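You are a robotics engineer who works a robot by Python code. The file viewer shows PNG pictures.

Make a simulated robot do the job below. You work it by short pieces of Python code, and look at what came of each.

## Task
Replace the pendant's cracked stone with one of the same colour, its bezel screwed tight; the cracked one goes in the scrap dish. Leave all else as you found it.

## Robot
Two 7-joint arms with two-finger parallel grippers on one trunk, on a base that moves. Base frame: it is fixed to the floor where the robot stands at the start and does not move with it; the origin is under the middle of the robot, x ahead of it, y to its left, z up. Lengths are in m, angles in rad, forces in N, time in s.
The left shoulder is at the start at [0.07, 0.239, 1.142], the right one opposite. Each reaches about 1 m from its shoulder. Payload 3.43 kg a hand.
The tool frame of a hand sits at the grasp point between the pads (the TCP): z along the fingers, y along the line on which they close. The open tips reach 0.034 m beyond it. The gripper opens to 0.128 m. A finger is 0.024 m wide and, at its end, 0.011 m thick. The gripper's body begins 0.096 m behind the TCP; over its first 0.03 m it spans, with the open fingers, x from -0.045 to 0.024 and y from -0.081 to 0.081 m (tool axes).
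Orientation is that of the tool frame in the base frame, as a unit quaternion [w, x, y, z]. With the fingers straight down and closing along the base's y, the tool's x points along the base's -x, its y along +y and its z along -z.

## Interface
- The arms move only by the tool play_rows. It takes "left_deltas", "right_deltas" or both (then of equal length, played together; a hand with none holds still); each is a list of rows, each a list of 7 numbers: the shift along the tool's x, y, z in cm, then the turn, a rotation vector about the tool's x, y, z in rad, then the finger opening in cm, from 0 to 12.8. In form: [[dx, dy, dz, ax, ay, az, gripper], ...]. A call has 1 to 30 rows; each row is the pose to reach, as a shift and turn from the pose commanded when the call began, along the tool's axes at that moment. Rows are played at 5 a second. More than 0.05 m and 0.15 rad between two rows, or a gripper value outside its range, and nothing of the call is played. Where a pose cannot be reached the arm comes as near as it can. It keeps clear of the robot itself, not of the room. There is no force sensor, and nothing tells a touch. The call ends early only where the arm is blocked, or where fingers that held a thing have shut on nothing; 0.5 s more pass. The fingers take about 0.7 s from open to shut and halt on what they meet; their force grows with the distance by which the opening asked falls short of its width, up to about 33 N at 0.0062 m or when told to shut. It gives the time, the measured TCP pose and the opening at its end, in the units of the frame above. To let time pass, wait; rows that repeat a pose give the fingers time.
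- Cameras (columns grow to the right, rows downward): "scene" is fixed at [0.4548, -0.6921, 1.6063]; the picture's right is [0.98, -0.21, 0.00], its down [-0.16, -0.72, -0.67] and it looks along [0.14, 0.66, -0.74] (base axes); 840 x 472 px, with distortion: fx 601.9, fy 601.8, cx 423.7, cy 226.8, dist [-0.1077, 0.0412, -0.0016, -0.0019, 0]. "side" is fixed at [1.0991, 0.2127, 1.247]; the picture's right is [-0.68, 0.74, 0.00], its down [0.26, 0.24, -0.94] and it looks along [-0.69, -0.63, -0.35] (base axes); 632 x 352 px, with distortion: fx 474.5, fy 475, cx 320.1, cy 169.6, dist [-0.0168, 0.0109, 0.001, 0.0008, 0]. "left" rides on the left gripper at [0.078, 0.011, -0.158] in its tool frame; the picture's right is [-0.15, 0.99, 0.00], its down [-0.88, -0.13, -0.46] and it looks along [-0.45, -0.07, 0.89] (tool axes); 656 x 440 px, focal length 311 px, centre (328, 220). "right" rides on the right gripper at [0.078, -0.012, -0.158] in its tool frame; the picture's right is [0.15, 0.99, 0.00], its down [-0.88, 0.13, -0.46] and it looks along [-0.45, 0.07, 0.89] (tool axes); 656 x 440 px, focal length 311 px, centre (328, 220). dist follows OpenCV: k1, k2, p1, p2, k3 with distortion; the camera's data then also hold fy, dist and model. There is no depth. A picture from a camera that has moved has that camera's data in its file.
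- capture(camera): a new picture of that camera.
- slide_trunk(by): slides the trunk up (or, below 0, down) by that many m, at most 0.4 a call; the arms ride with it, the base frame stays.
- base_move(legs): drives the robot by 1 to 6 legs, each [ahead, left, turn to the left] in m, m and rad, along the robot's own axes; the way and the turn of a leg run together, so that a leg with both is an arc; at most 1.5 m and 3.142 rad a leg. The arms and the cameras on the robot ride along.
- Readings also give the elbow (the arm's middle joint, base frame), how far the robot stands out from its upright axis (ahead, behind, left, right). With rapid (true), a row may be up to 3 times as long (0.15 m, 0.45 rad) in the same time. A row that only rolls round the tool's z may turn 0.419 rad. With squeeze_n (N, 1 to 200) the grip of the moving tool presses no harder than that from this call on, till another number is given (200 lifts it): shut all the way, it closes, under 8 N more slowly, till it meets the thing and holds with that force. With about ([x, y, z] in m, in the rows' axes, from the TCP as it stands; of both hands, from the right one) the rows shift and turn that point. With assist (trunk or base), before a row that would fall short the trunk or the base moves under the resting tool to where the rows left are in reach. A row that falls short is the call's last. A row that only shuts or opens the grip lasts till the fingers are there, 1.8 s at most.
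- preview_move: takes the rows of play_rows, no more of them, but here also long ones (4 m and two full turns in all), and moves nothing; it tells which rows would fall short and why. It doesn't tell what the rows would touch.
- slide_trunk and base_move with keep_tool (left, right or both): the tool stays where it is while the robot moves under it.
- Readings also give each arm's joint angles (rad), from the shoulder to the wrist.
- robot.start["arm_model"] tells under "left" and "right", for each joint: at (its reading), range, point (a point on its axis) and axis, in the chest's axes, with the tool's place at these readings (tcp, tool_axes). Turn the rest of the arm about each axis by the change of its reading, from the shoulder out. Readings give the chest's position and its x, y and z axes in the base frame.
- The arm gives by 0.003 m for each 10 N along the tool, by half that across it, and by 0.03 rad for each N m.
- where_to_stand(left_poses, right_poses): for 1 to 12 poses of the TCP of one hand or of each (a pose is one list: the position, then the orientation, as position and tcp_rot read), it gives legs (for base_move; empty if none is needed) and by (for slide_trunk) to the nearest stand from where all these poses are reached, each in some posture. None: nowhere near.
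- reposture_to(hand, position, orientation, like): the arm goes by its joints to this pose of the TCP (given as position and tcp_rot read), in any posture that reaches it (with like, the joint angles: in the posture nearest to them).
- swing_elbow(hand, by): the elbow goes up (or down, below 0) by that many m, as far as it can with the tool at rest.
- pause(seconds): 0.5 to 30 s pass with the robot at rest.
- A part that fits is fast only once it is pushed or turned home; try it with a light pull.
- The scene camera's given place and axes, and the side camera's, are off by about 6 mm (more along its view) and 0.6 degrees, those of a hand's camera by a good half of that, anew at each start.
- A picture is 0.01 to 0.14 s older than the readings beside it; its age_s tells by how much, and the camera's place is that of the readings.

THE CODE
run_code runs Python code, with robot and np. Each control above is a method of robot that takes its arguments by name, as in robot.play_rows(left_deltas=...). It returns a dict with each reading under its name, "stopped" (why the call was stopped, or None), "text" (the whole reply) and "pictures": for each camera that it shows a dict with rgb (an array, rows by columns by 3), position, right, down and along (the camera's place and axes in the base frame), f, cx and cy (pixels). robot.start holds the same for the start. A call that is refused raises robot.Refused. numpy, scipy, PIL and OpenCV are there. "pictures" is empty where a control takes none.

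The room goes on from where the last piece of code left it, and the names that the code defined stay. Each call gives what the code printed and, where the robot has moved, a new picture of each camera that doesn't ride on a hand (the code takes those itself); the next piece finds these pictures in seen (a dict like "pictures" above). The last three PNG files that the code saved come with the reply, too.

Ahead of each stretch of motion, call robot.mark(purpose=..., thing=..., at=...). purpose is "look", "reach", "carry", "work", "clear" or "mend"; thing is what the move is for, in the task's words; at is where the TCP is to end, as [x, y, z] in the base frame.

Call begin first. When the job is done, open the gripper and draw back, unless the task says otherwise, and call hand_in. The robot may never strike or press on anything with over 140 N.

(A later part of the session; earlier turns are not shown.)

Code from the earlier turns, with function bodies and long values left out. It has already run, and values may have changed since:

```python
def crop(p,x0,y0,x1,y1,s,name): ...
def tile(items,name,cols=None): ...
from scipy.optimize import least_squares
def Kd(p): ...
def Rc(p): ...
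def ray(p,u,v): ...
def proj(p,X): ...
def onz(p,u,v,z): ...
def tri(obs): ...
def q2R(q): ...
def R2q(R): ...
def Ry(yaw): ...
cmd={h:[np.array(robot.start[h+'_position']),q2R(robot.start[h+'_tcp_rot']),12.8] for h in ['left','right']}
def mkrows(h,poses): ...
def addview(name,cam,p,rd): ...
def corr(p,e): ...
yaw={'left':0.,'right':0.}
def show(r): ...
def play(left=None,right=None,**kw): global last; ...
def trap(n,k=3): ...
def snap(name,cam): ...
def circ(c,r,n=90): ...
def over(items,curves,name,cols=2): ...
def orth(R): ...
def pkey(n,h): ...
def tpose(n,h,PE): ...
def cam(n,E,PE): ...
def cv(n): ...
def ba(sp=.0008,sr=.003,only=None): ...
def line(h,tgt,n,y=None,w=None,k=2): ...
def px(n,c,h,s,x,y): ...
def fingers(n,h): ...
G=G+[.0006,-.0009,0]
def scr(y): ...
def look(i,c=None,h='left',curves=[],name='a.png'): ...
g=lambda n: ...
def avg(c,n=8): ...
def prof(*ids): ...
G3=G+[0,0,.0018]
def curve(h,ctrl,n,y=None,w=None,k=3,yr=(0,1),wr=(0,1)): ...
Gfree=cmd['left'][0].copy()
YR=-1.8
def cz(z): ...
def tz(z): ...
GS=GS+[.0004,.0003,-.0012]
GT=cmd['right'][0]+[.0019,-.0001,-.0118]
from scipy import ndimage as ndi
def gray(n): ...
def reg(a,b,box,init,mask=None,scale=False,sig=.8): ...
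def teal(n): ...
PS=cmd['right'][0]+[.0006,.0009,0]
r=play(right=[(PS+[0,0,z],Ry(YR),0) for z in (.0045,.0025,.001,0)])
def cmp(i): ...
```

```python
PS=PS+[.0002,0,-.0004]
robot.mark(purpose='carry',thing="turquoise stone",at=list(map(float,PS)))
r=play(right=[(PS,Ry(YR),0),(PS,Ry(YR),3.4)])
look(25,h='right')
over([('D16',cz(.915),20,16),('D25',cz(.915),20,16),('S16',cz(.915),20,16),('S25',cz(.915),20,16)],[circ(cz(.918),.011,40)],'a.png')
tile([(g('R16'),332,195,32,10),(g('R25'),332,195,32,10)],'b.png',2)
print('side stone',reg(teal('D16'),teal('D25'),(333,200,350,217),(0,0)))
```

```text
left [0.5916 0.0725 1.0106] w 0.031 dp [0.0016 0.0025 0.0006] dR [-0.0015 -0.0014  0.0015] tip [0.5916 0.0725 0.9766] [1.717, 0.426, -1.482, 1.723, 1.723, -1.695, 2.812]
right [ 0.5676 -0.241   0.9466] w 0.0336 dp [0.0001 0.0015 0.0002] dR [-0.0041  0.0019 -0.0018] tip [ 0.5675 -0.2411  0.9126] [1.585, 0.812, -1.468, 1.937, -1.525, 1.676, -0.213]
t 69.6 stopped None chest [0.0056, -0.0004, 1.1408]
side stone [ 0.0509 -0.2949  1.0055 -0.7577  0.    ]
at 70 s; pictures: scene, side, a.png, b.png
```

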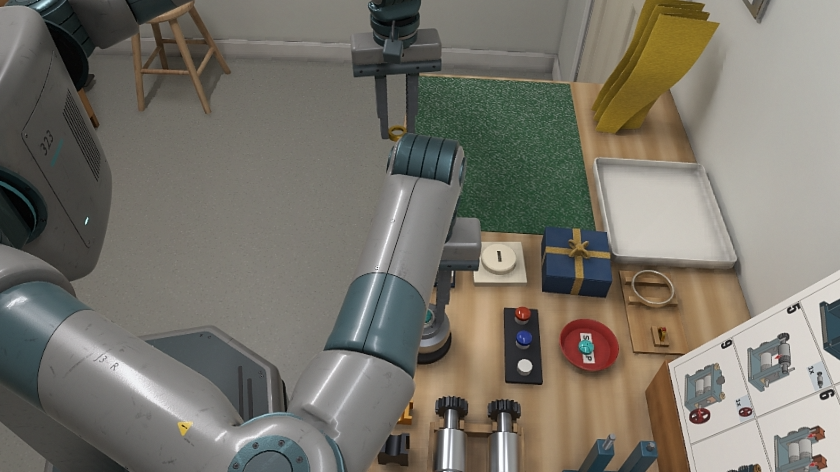

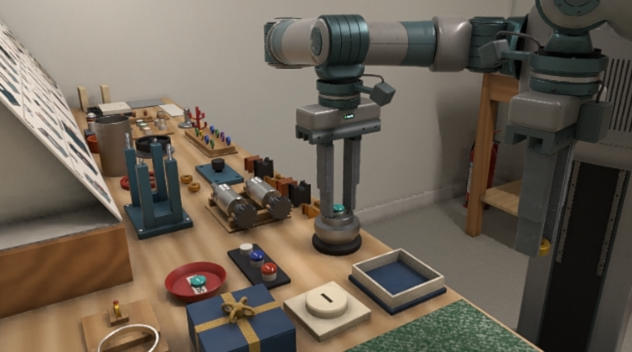

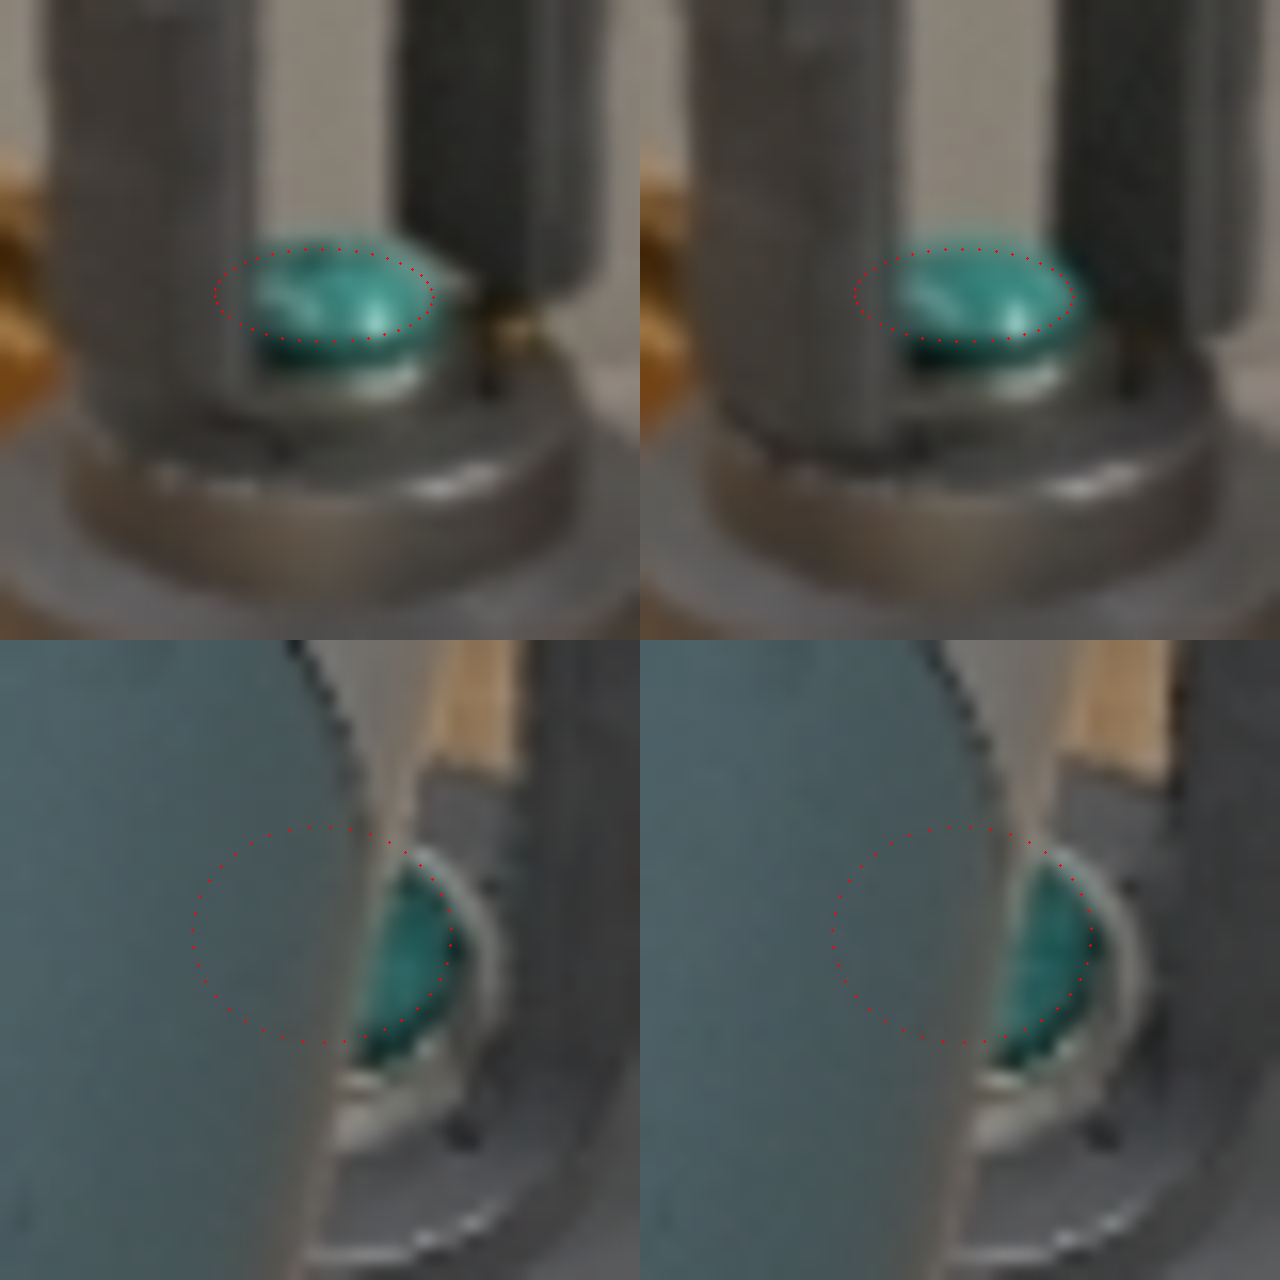

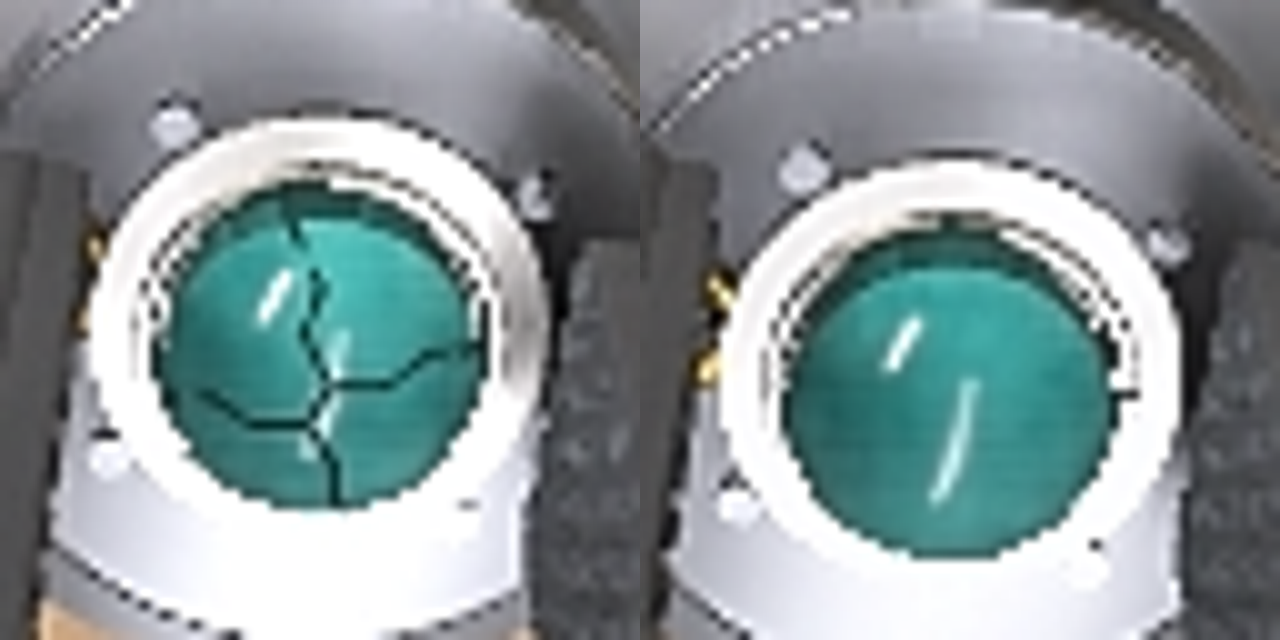

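```python
HOME=np.array(robot.start['right_position'])
robot.mark(purpose='clear',thing="turquoise stone",at=list(map(float,HOME)))
poses=[(PS+[0,0,.005],Ry(YR),3.4)]+curve('right',[PS+[0,0,.025],PS+[0,0,.08],HOME],17,y=0,k=3,yr=(.1,1))
r=play(right=poses)
look(26)
HB=Gfree+[0,0,.010]
robot.mark(purpose='carry',thing="pendant's bezel",at=list(map(float,HB)))
poses=curve('left',[HB+[0,0,.05],HB+[0,0,.003]],12,k=4)+[(HB,Ry(1.5),0)]
r=play(left=poses)
look(27)
tile([(g('S14'),423,315,18,14),(g('D14'),337,208,18,14),(g('R14'),442,306,18,14),(g('S26'),423,315,18,14),(g('D26'),337,208,18,14),(g('R26'),442,306,18,14)],'a.png',3)
tile([(g('S13'),423,312,21,12),(g('D13'),337,205,21,12),(g('L13'),322,185,50,5),(g('S27'),423,312,21,12),(g('D27'),337,205,21,12),(g('L27'),322,185,50,5)],'b.png',3)
```

```text
left [0.5913 0.0722 1.0109] w 0.031 dp [0.0013 0.0022 0.0009] dR [-0.0001 -0.0028 -0.0014] tip [0.5914 0.0722 0.9769] [1.716, 0.428, -1.482, 1.721, 1.719, -1.693, 2.808]
right [ 0.3846 -0.42    1.0636] w 0.0336 dp [-0.0019  0.0011 -0.0004] dR [ 0.002 -0.    -0.004] tip [ 0.3846 -0.4199  1.0296] [1.696, 1.379, -1.175, 2.264, -1.204, 1.944, -2.18]
t 73.7 stopped None chest [0.0047, -0.0021, 1.1409]
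left [ 0.5657 -0.2441  0.9634] w 0.031 dp [-0.0002  0.0006  0.0014] dR [-0.0001 -0.0028 -0.0014] tip [ 0.5658 -0.2441  0.9294] [1.677, -0.291, -1.545, 1.096, 1.66, -1.609, 2.89]
right [ 0.3848 -0.4201  1.0636] w 0.0336 dp [-0.0017  0.001  -0.0004] dR [ 0.     0.    -0.006] tip [ 0.3848 -0.4201  1.0296] [1.698, 1.374, -1.175, 2.265, -1.203, 1.946, -2.173]
t 76.6 stopped None chest [0.0044, -0.0028, 1.1418]
at 77 s; pictures: scene, side, a.png, b.png
```

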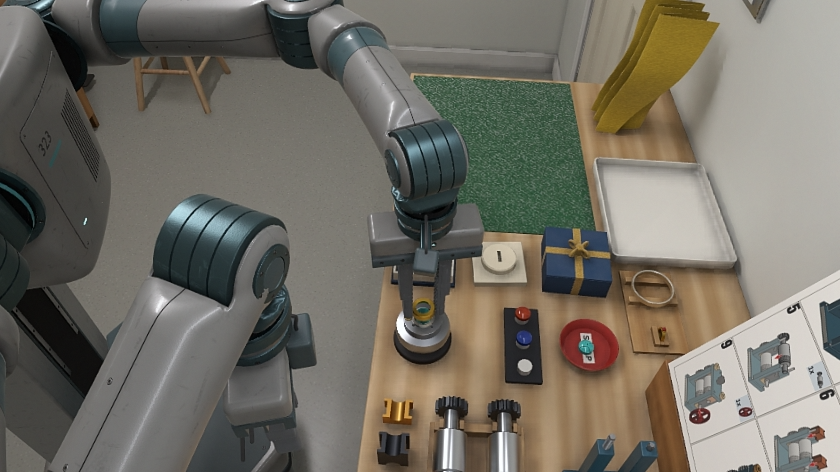

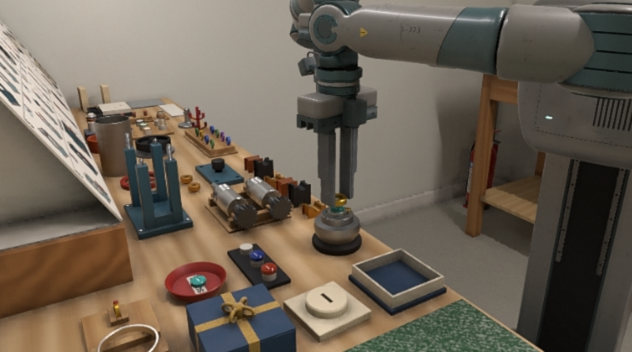

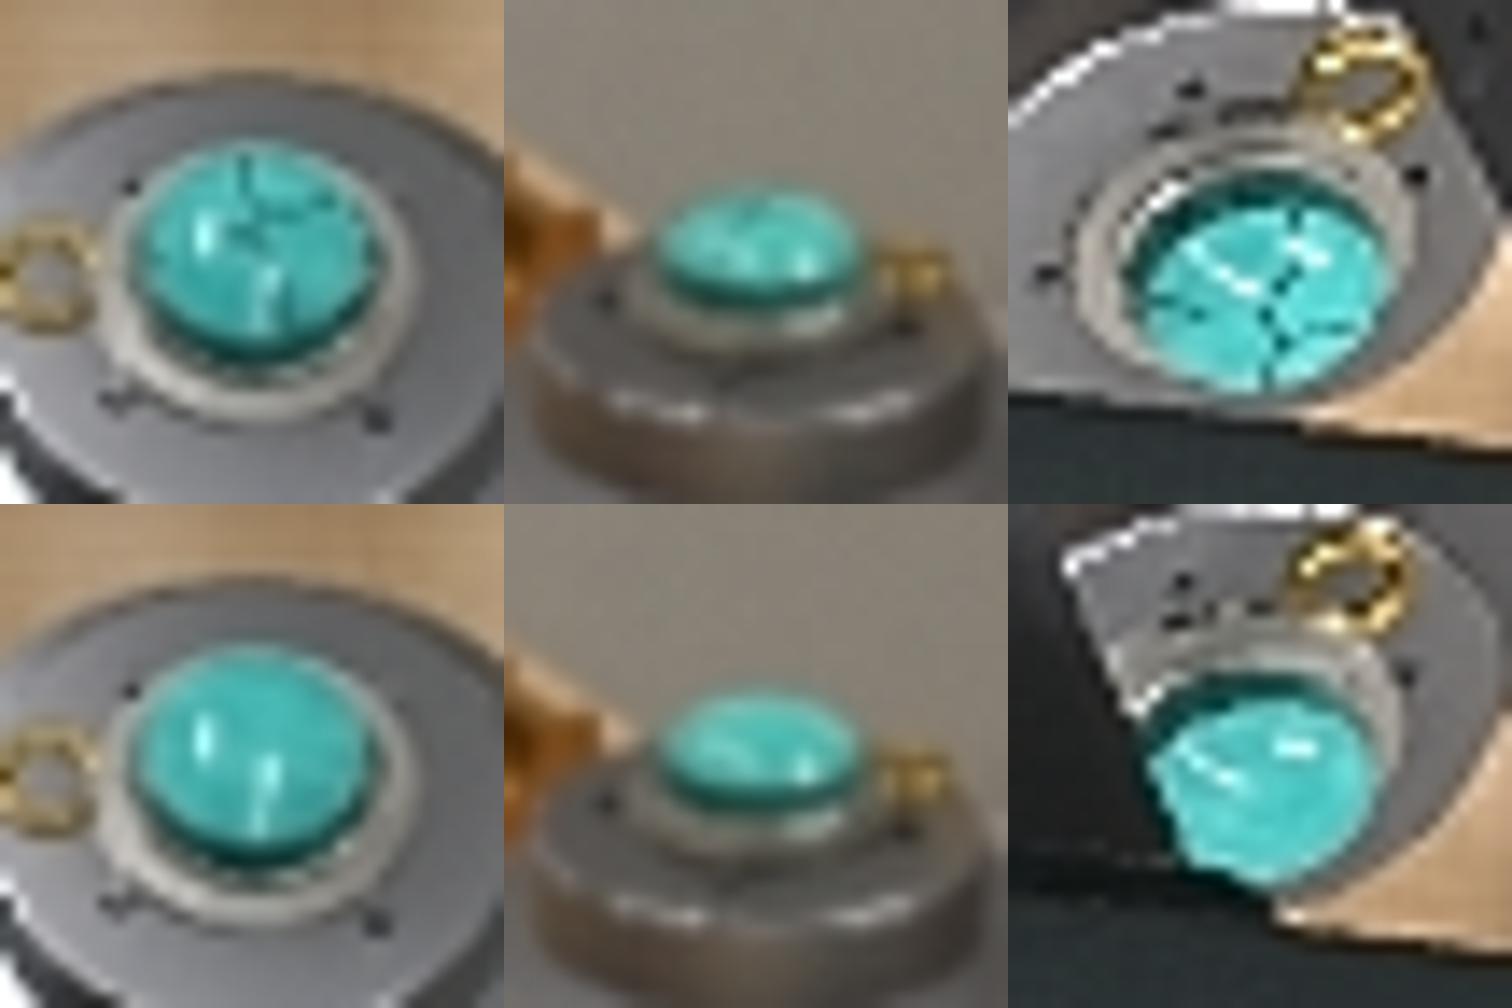

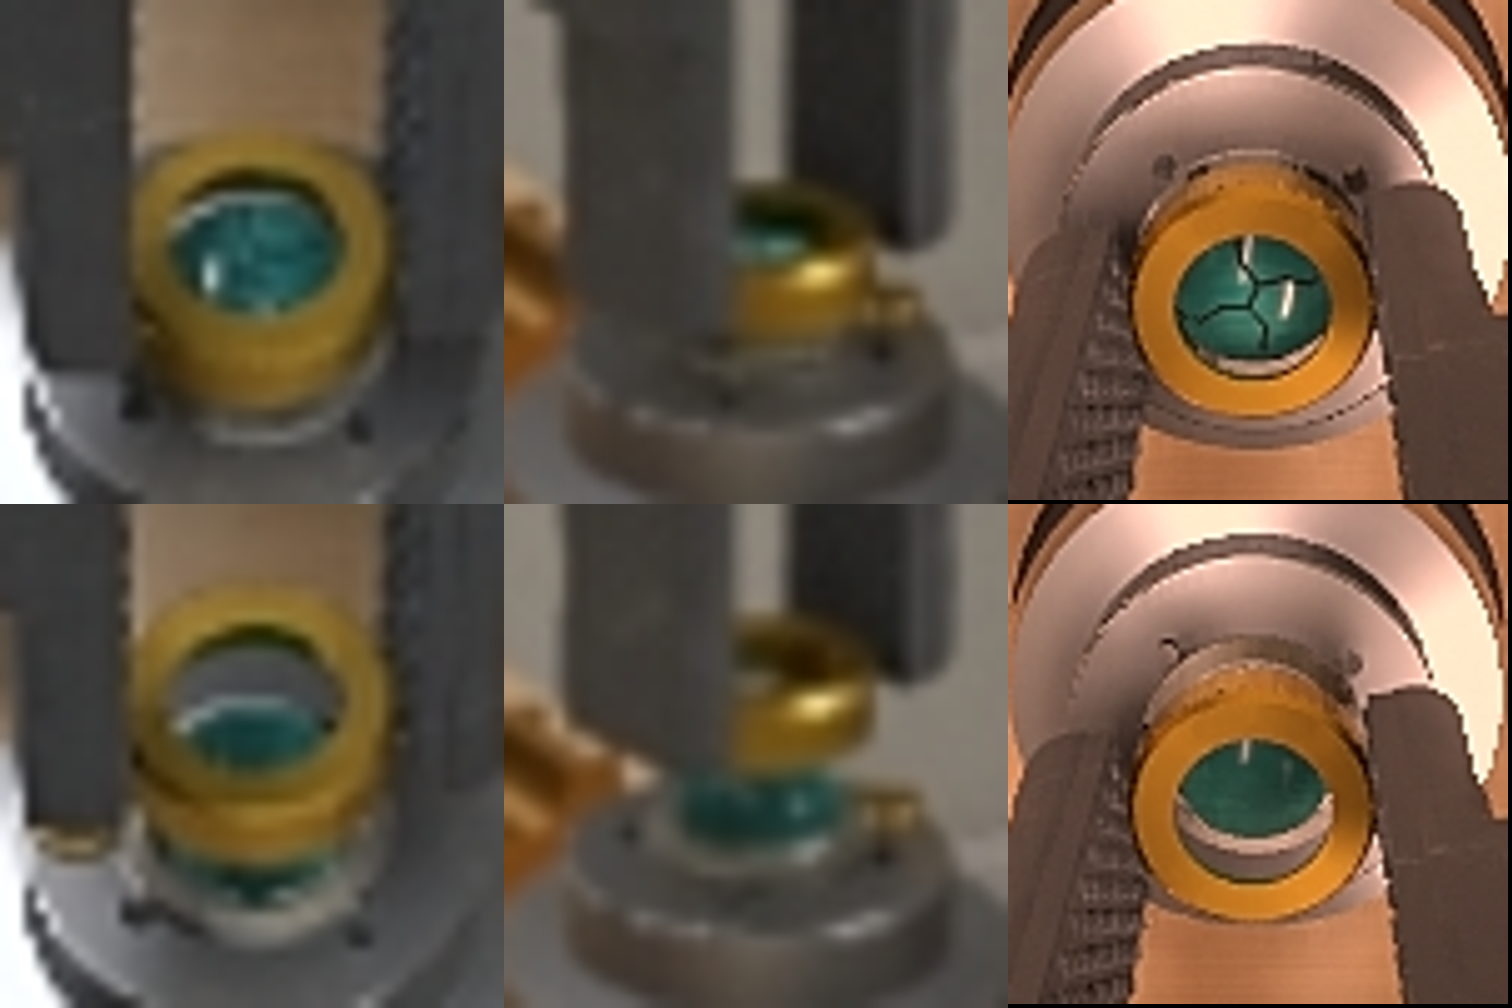

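```python
A=G3-[0,0,.001]
robot.mark(purpose='carry',thing="pendant's bezel",at=list(map(float,A)))
r=play(left=line('left',A,5))
look(28); prof(0,11,28)
if r['left_position'][2]<0.9512:
    robot.mark(purpose='work',thing="pendant's bezel",at=list(map(float,A-[0,0,.0007])))
    r=play(left=[(A-[0,0,.0007*s],Ry(1.5-5.2*s),0) for s in trap(19)],squeeze_n=25); yaw['left']=-3.7
    look(29)
    tile([(g('S28'),423,315,18,14),(g('D28'),337,208,18,14),(g('L28'),322,195,42,6),(g('S29'),423,315,18,14),(g('L12'),322,195,42,6),(g('L29'),322,195,42,6)],'b.png',3)
```

```text
left [ 0.5674 -0.2436  0.9488] w 0.031 dp [0.0015 0.0011 0.0013] dR [-0.0001 -0.0028  0.0015] tip [ 0.5675 -0.2436  0.9148] [1.656, -0.29, -1.555, 1.101, 1.644, -1.597, 2.892]
right [ 0.3847 -0.4201  1.0636] w 0.0336 dp [-0.0018  0.001  -0.0004] dR [ 0.     0.    -0.006] tip [ 0.3847 -0.4201  1.0296] [1.698, 1.374, -1.175, 2.265, -1.203, 1.946, -2.173]
t 77.8 stopped None chest [0.0042, -0.0028, 1.1418]
S 0 [35, 40, 69, 92, 74, 14, -49, -84, -94, -93, -90, -89, -89, -89, -86, -70, -26, 38, 90, 109, 103, 92, 81, 68, 46, 20, 6, 3]
S 11 [41, 57, 80, 83, 52, 5, -34, -55, -61, -59, -56, -55, -55, -53, -47, -23, 19, 61, 84, 91, 90, 84, 74, 54, 28, 10, 5, 5]
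S 28 [45, 63, 84, 80, 45, -3, -42, -64, -70, -70, -68, -66, -63, -58, -49, -21, 24, 64, 85, 91, 89, 83, 73, 52, 25, 8, 3, 3]
D 0 [18, 19, 22, 28, 23, -5, -47, -75, -75, -42, 16, 72, 100, 100, 90, 76, 57, 37, 24, 19, 20, 19]
D 11 [12, 15, 20, 25, 17, -4, -27, -35, -18, 22, 63, 84, 84, 76, 68, 55, 37, 23, 16, 13, 13, 14]
D 28 [12, 15, 22, 26, 16, -10, -36, -42, -17, 26, 67, 85, 86, 82, 73, 57, 38, 23, 17, 14, 14, 14]
left [ 0.5658 -0.2426  0.9505] w 0.0309 dp [-0.0001  0.0021  0.0037] dR [-0.0014  0.0025 -0.0009] tip [ 0.5657 -0.2426  0.9165] [1.627, -0.291, -1.506, 1.096, 1.595, -1.634, -2.311]
right [ 0.3846 -0.4202  1.0635] w 0.0336 dp [-0.0019  0.0009 -0.0005] dR [ 0.     0.    -0.006] tip [ 0.3846 -0.4202  1.0295] [1.7, 1.374, -1.175, 2.264, -1.203, 1.95, -2.173]
t 82.2 stopped None chest [0.0031, -0.0035, 1.1409]
at 82 s; pictures: scene, side, a.png, b.png
```

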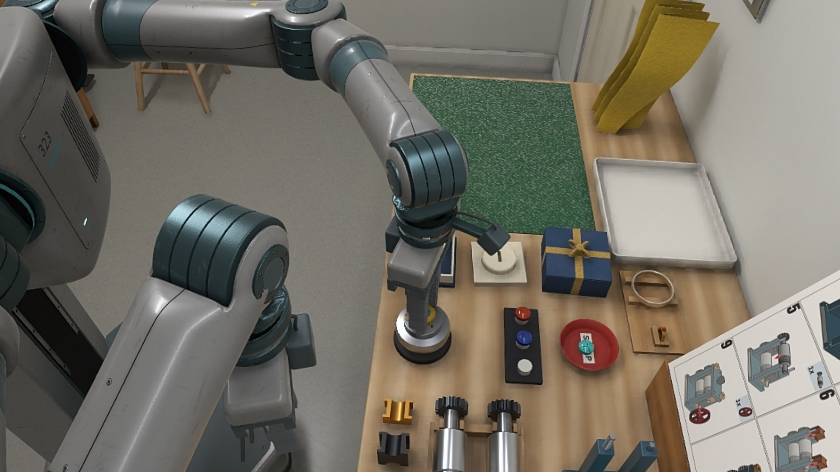

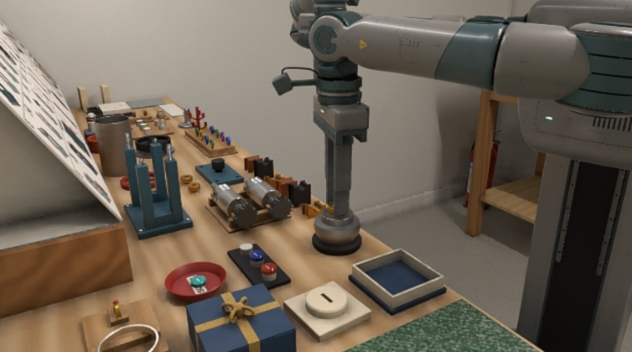

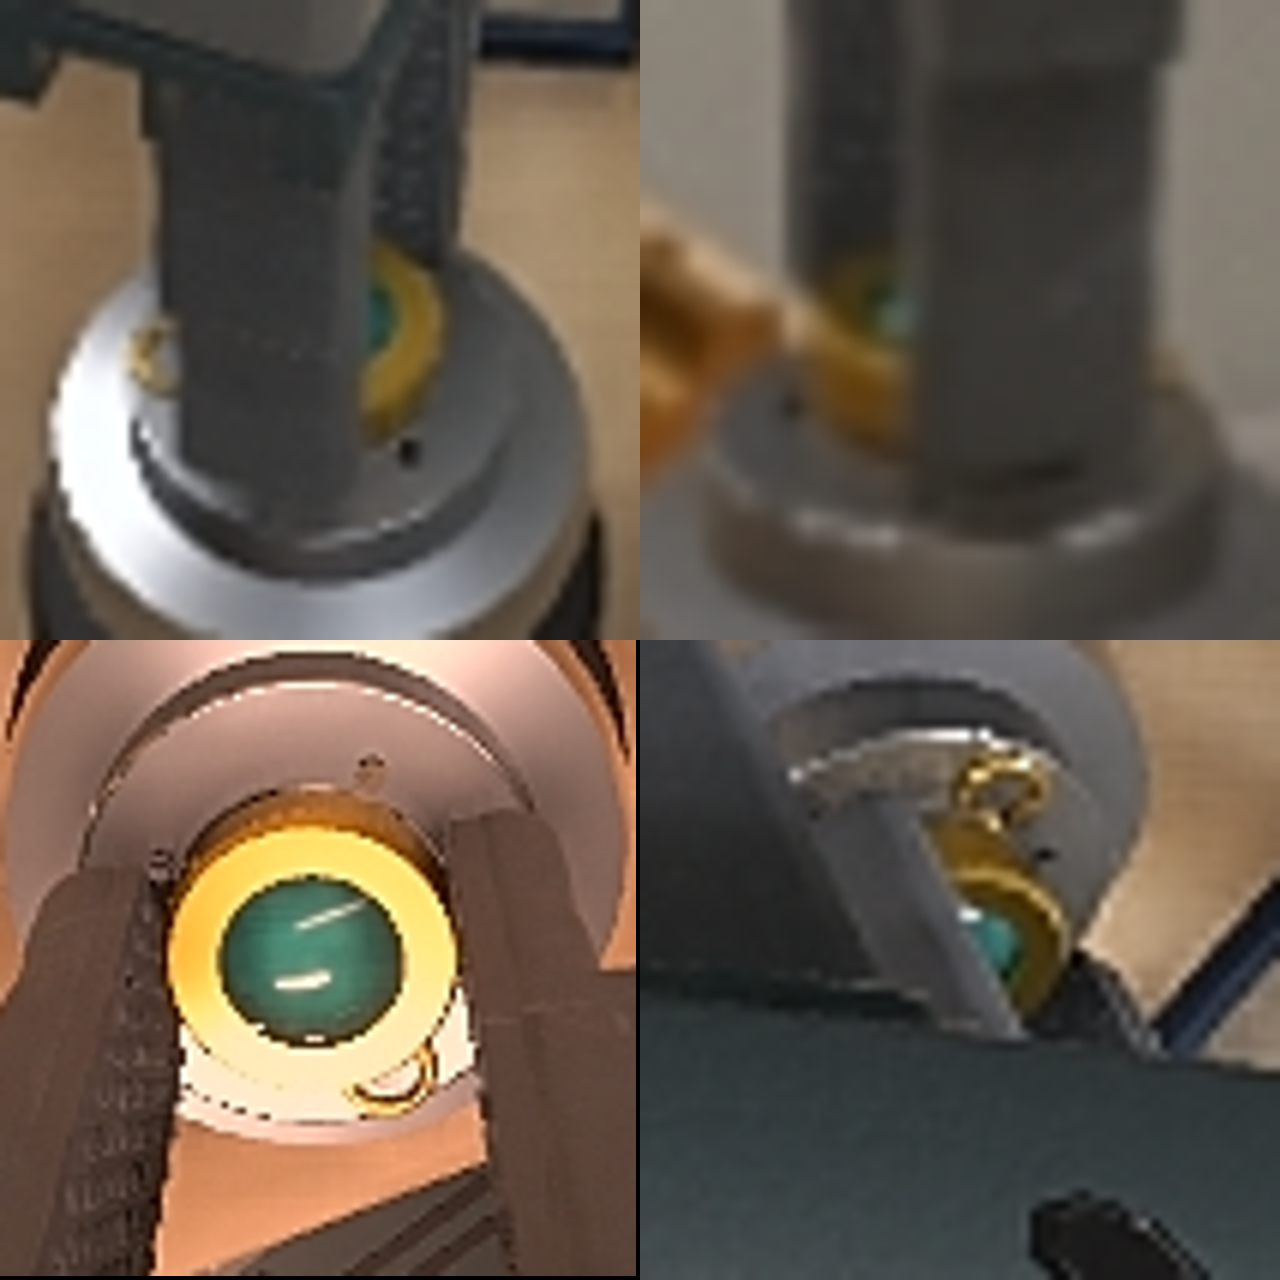

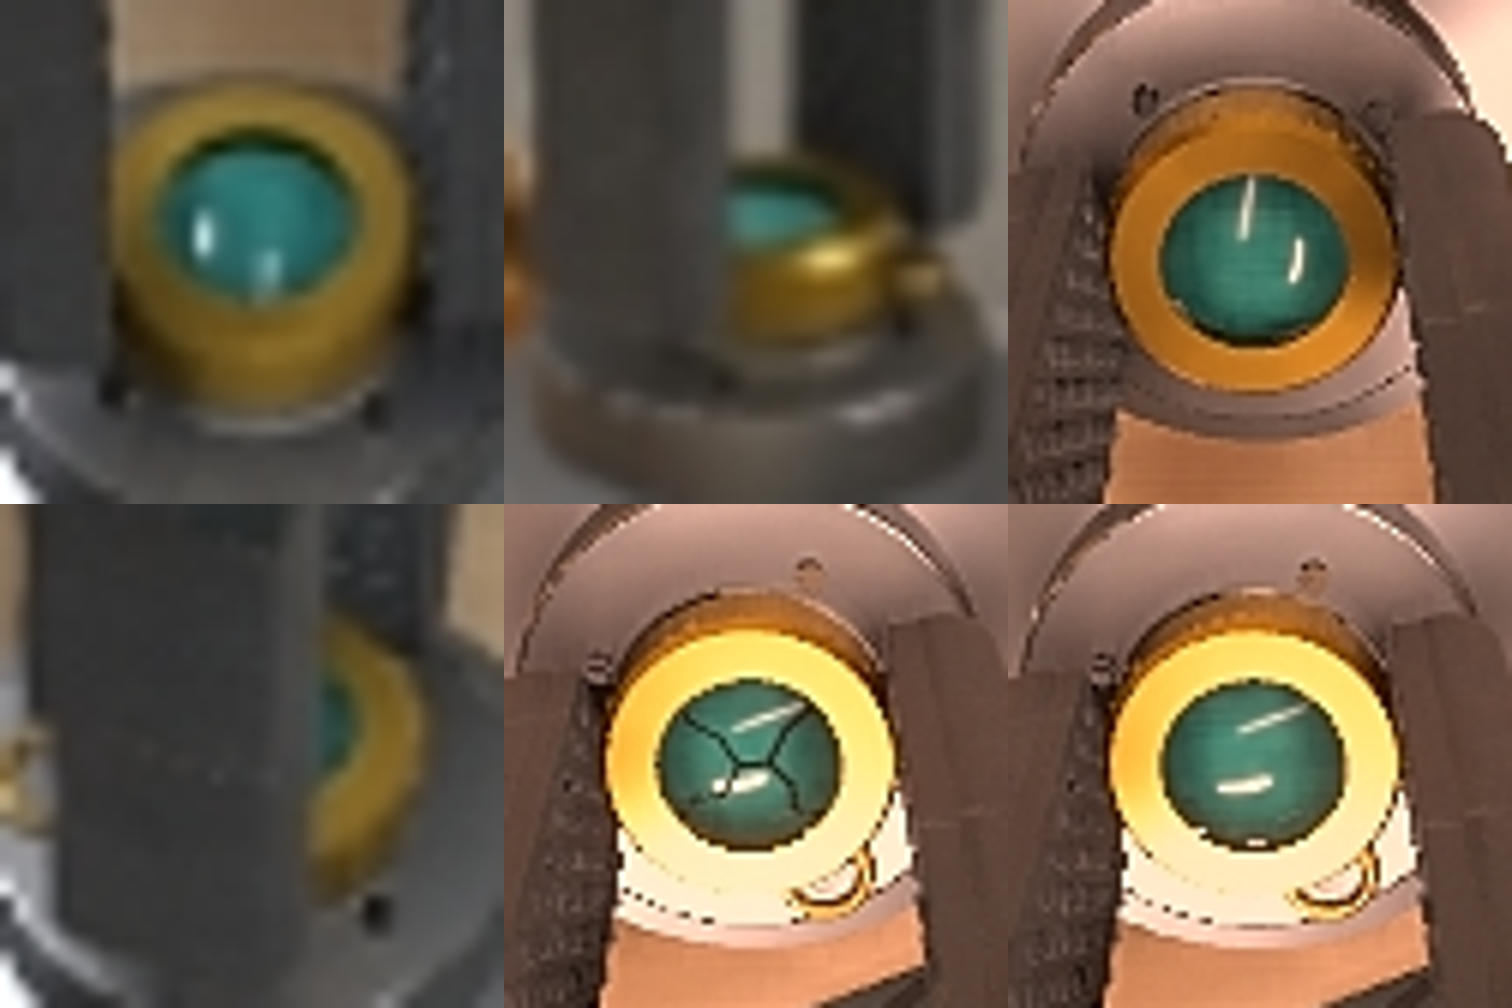

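```python
def rewind(Gk,y0,i):
    robot.mark(purpose='work',thing="pendant's bezel",at=list(map(float,Gk)))
    poses=[(Gk,Ry(y0),0),(Gk,Ry(y0),4.4)]+[(Gk,Ry(y),4.4) for y in y0+(1.5-y0)*trap(17)]+[(Gk,Ry(1.5),0)]
    r=play(left=poses); yaw['left']=1.5; look(i); return r
def screw(Gk,y1,i,n=20):
    robot.mark(purpose='work',thing="pendant's bezel",at=list(map(float,Gk-[0,0,.0014])))
    r=play(left=[(Gk-[0,0,.0007*s+.0007*min(1,5*s)],Ry(1.5+(y1-1.5)*s),0) for s in trap(n)]); yaw['left']=y1; look(i); return r
rewind(G3,-3.7,30); prof(11,28,30)
screw(G3,-4.0,31)
tile([(g('S30'),423,315,18,14),(g('D30'),337,208,18,14),(g('L30'),322,195,42,6),(g('S31'),423,315,18,14),(g('D31'),337,208,18,14),(g('L31'),322,195,42,6)],'a.png',3)
```

```text
left [ 0.5659 -0.2428  0.9507] w 0.0308 dp [-0.      0.0019  0.0022] dR [0.     0.     0.0001] tip [ 0.5659 -0.2428  0.9167] [1.663, -0.291, -1.567, 1.098, 1.658, -1.588, 2.889]
right [ 0.3846 -0.4201  1.0636] w 0.0336 dp [-0.0019  0.001  -0.0004] dR [ 0.     0.    -0.006] tip [ 0.3846 -0.4201  1.0296] [1.698, 1.374, -1.175, 2.265, -1.203, 1.948, -2.173]
t 87.7 stopped None chest [0.0026, -0.004, 1.1414]
S 11 [41, 57, 80, 83, 52, 5, -34, -55, -61, -59, -56, -55, -55, -53, -47, -23, 19, 61, 84, 91, 90, 84, 74, 54, 28, 10, 5, 5]
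S 28 [45, 63, 84, 80, 45, -3, -42, -64, -70, -70, -68, -66, -63, -58, -49, -21, 24, 64, 85, 91, 89, 83, 73, 52, 25, 8, 3, 3]
S 30 [39, 54, 80, 84, 53, 1, -44, -67, -73, -74, -72, -69, -64, -59, -51, -30, 12, 58, 83, 91, 91, 84, 74, 56, 30, 11, 5, 5]
D 11 [12, 15, 20, 25, 17, -4, -27, -35, -18, 22, 63, 84, 84, 76, 68, 55, 37, 23, 16, 13, 13, 14]
D 28 [12, 15, 22, 26, 16, -10, -36, -42, -17, 26, 67, 85, 86, 82, 73, 57, 38, 23, 17, 14, 14, 14]
D 30 [12, 14, 20, 26, 17, -9, -38, -49, -32, 11, 58, 85, 89, 83, 75, 61, 40, 24, 16, 14, 15, 15]
left [ 0.5658 -0.2428  0.9501] w 0.0308 dp [-0.0001  0.0019  0.003 ] dR [-0.0008 -0.0018 -0.0045] tip [ 0.5659 -0.2428  0.9161] [1.613, -0.291, -1.491, 1.103, 1.569, -1.646, -2.609]
right [ 0.3847 -0.4202  1.0635] w 0.0336 dp [-0.0018  0.0009 -0.0005] dR [ 0.     0.    -0.006] tip [ 0.3847 -0.4202  1.0295] [1.696, 1.375, -1.175, 2.265, -1.204, 1.946, -2.173]
t 92.2 stopped None chest [0.0038, -0.0034, 1.142]
at 92 s; pictures: scene, side, a.png
```

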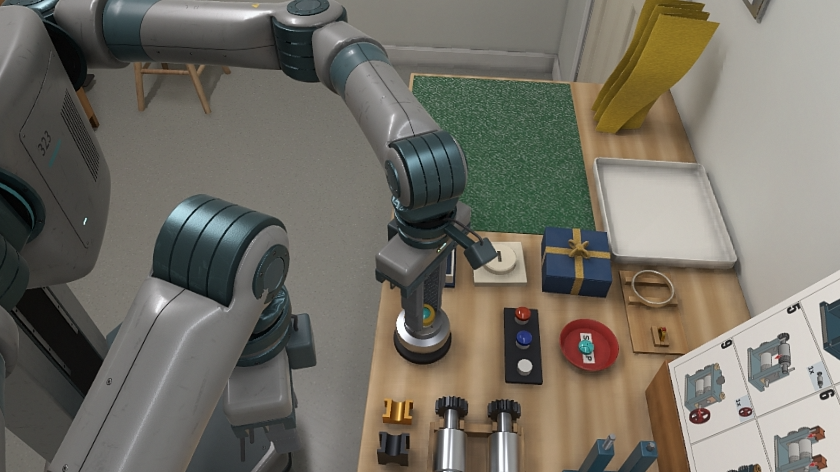

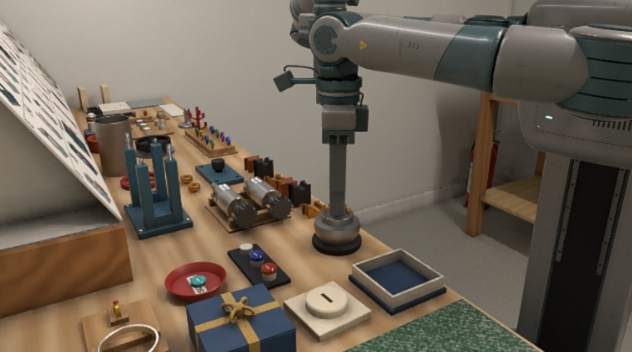

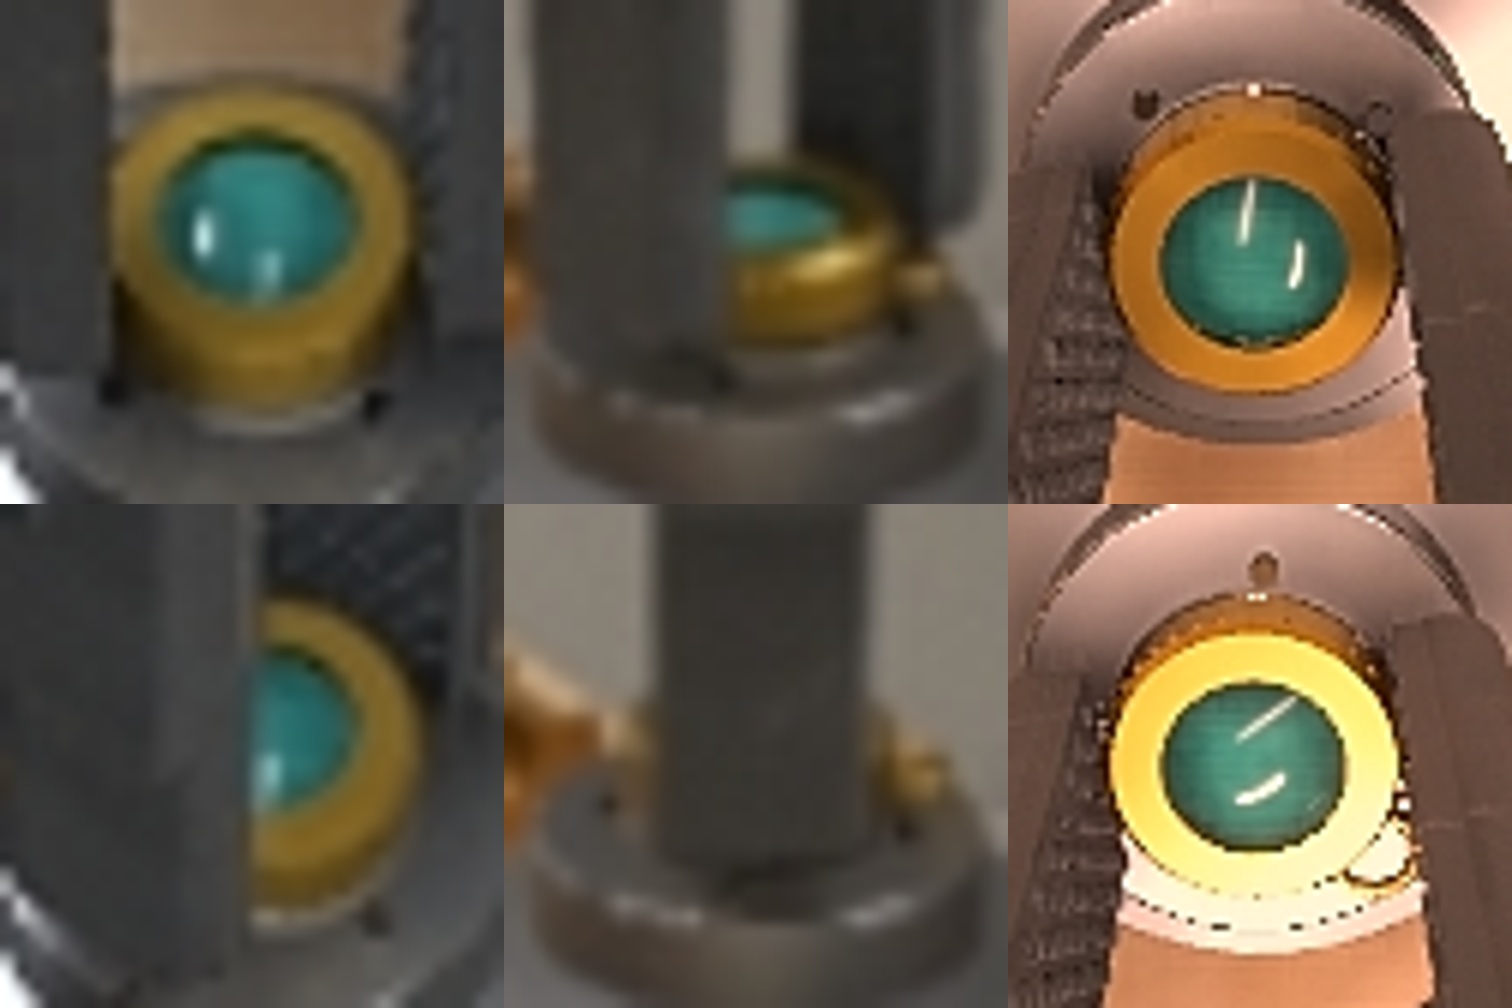

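```python
Ga=G+[0,0,.0008]
rewind(Ga,-4.0,32); prof(5,7,32)
screw(Ga,-4.0,33)
Gb=G+[0,0,.0001]
rewind(Gb,-4.0,34); prof(0,5,34)
tile([(g('S32'),423,315,18,14),(g('D32'),337,208,18,14),(g('L32'),322,195,42,6),(g('S34'),423,315,18,14),(g('D34'),337,208,18,14),(g('L34'),322,195,42,6)],'a.png',3)
tile([(g(n),322,190,30,10) for n in ['L30','L31','L32','L33']],'b.png',2)
```

```text
left [ 0.5666 -0.2442  0.9481] w 0.0308 dp [0.0007 0.0005 0.0006] dR [ 0.      0.     -0.0027] tip [ 0.5666 -0.2442  0.9141] [1.655, -0.29, -1.552, 1.103, 1.641, -1.597, 2.892]
right [ 0.3849 -0.4203  1.0634] w 0.0336 dp [-0.0016  0.0008 -0.0006] dR [ 0.     0.002 -0.006] tip [ 0.3848 -0.4203  1.0294] [1.7, 1.374, -1.173, 2.265, -1.203, 1.948, -2.171]
t 97.3 stopped None chest [0.004, -0.0037, 1.1412]
S 5 [34, 45, 71, 85, 64, 13, -35, -61, -66, -64, -61, -59, -58, -57, -53, -37, 0, 48, 80, 91, 89, 81, 70, 54, 34, 15, 8, 7]
S 7 [36, 50, 77, 86, 59, 9, -36, -59, -65, -63, -60, -58, -56, -55, -50, -29, 10, 57, 85, 93, 92, 84, 75, 58, 33, 13, 5, 5]
S 32 [35, 48, 76, 87, 62, 9, -41, -68, -74, -75, -72, -69, -65, -60, -53, -36, 2, 50, 81, 91, 89, 81, 72, 56, 33, 14, 7, 7]
D 5 [10, 12, 16, 22, 20, 0, -28, -47, -42, -10, 39, 76, 87, 82, 72, 60, 43, 28, 18, 14, 13, 13]
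D 7 [11, 13, 17, 22, 17, -5, -31, -43, -31, 6, 52, 81, 87, 82, 74, 61, 42, 25, 15, 11, 10, 11]
D 32 [10, 12, 17, 21, 13, -12, -43, -59, -46, -6, 45, 79, 86, 80, 72, 60, 42, 26, 16, 11, 10, 11]
left [ 0.5648 -0.2425  0.9484] w 0.0308 dp [-0.0011  0.0022  0.0023] dR [-0.0035 -0.0028 -0.0045] tip [ 0.5649 -0.2426  0.9144] [1.62, -0.29, -1.499, 1.105, 1.581, -1.637, -2.609]
right [ 0.3847 -0.4203  1.0635] w 0.0336 dp [-0.0018  0.0008 -0.0005] dR [ 0.     0.    -0.006] tip [ 0.3847 -0.4203  1.0295] [1.7, 1.372, -1.173, 2.264, -1.201, 1.95, -2.171]
t 101.9 stopped None chest [0.0036, -0.0027, 1.1397]
left [ 0.5649 -0.2424  0.9481] w 0.0308 dp [-0.001   0.0023  0.0013] dR [ 0.0016  0.0042 -0.0027] tip [ 0.5648 -0.2423  0.9141] [1.662, -0.291, -1.569, 1.096, 1.66, -1.587, 2.885]
right [ 0.3846 -0.4202  1.0635] w 0.0336 dp [-0.0019  0.0009 -0.0005] dR [ 0.     0.    -0.006] tip [ 0.3846 -0.4202  1.0295] [1.698, 1.374, -1.175, 2.265, -1.203, 1.948, -2.171]
t 107.0 stopped None chest [0.0035, -0.0023, 1.1404]
S 0 [35, 40, 69, 92, 74, 14, -49, -84, -94, -93, -90, -89, -89, -89, -86, -70, -26, 38, 90, 109, 103, 92, 81, 68, 46, 20, 6, 3]
S 5 [34, 45, 71, 85, 64, 13, -35, -61, -66, -64, -61, -59, -58, -57, -53, -37, 0, 48, 80, 91, 89, 81, 70, 54, 34, 15, 8, 7]
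S 34 [32, 41, 67, 84, 66, 14, -39, -69, -77, -76, -74, -71, -67, -63, -58, -45, -11, 36, 73, 87, 89, 84, 75, 62, 42, 20, 9, 6]
D 0 [18, 19, 22, 28, 23, -5, -47, -75, -75, -42, 16, 72, 100, 100, 90, 76, 57, 37, 24, 19, 20, 19]
D 5 [10, 12, 16, 22, 20, 0, -28, -47, -42, -10, 39, 76, 87, 82, 72, 60, 43, 28, 18, 14, 13, 13]
D 34 [11, 12, 15, 20, 17, -5, -38, -59, -57, -26, 22, 62, 76, 73, 67, 57, 42, 27, 16, 11, 10, 11]
at 107 s; pictures: scene, side, a.png, b.png
```

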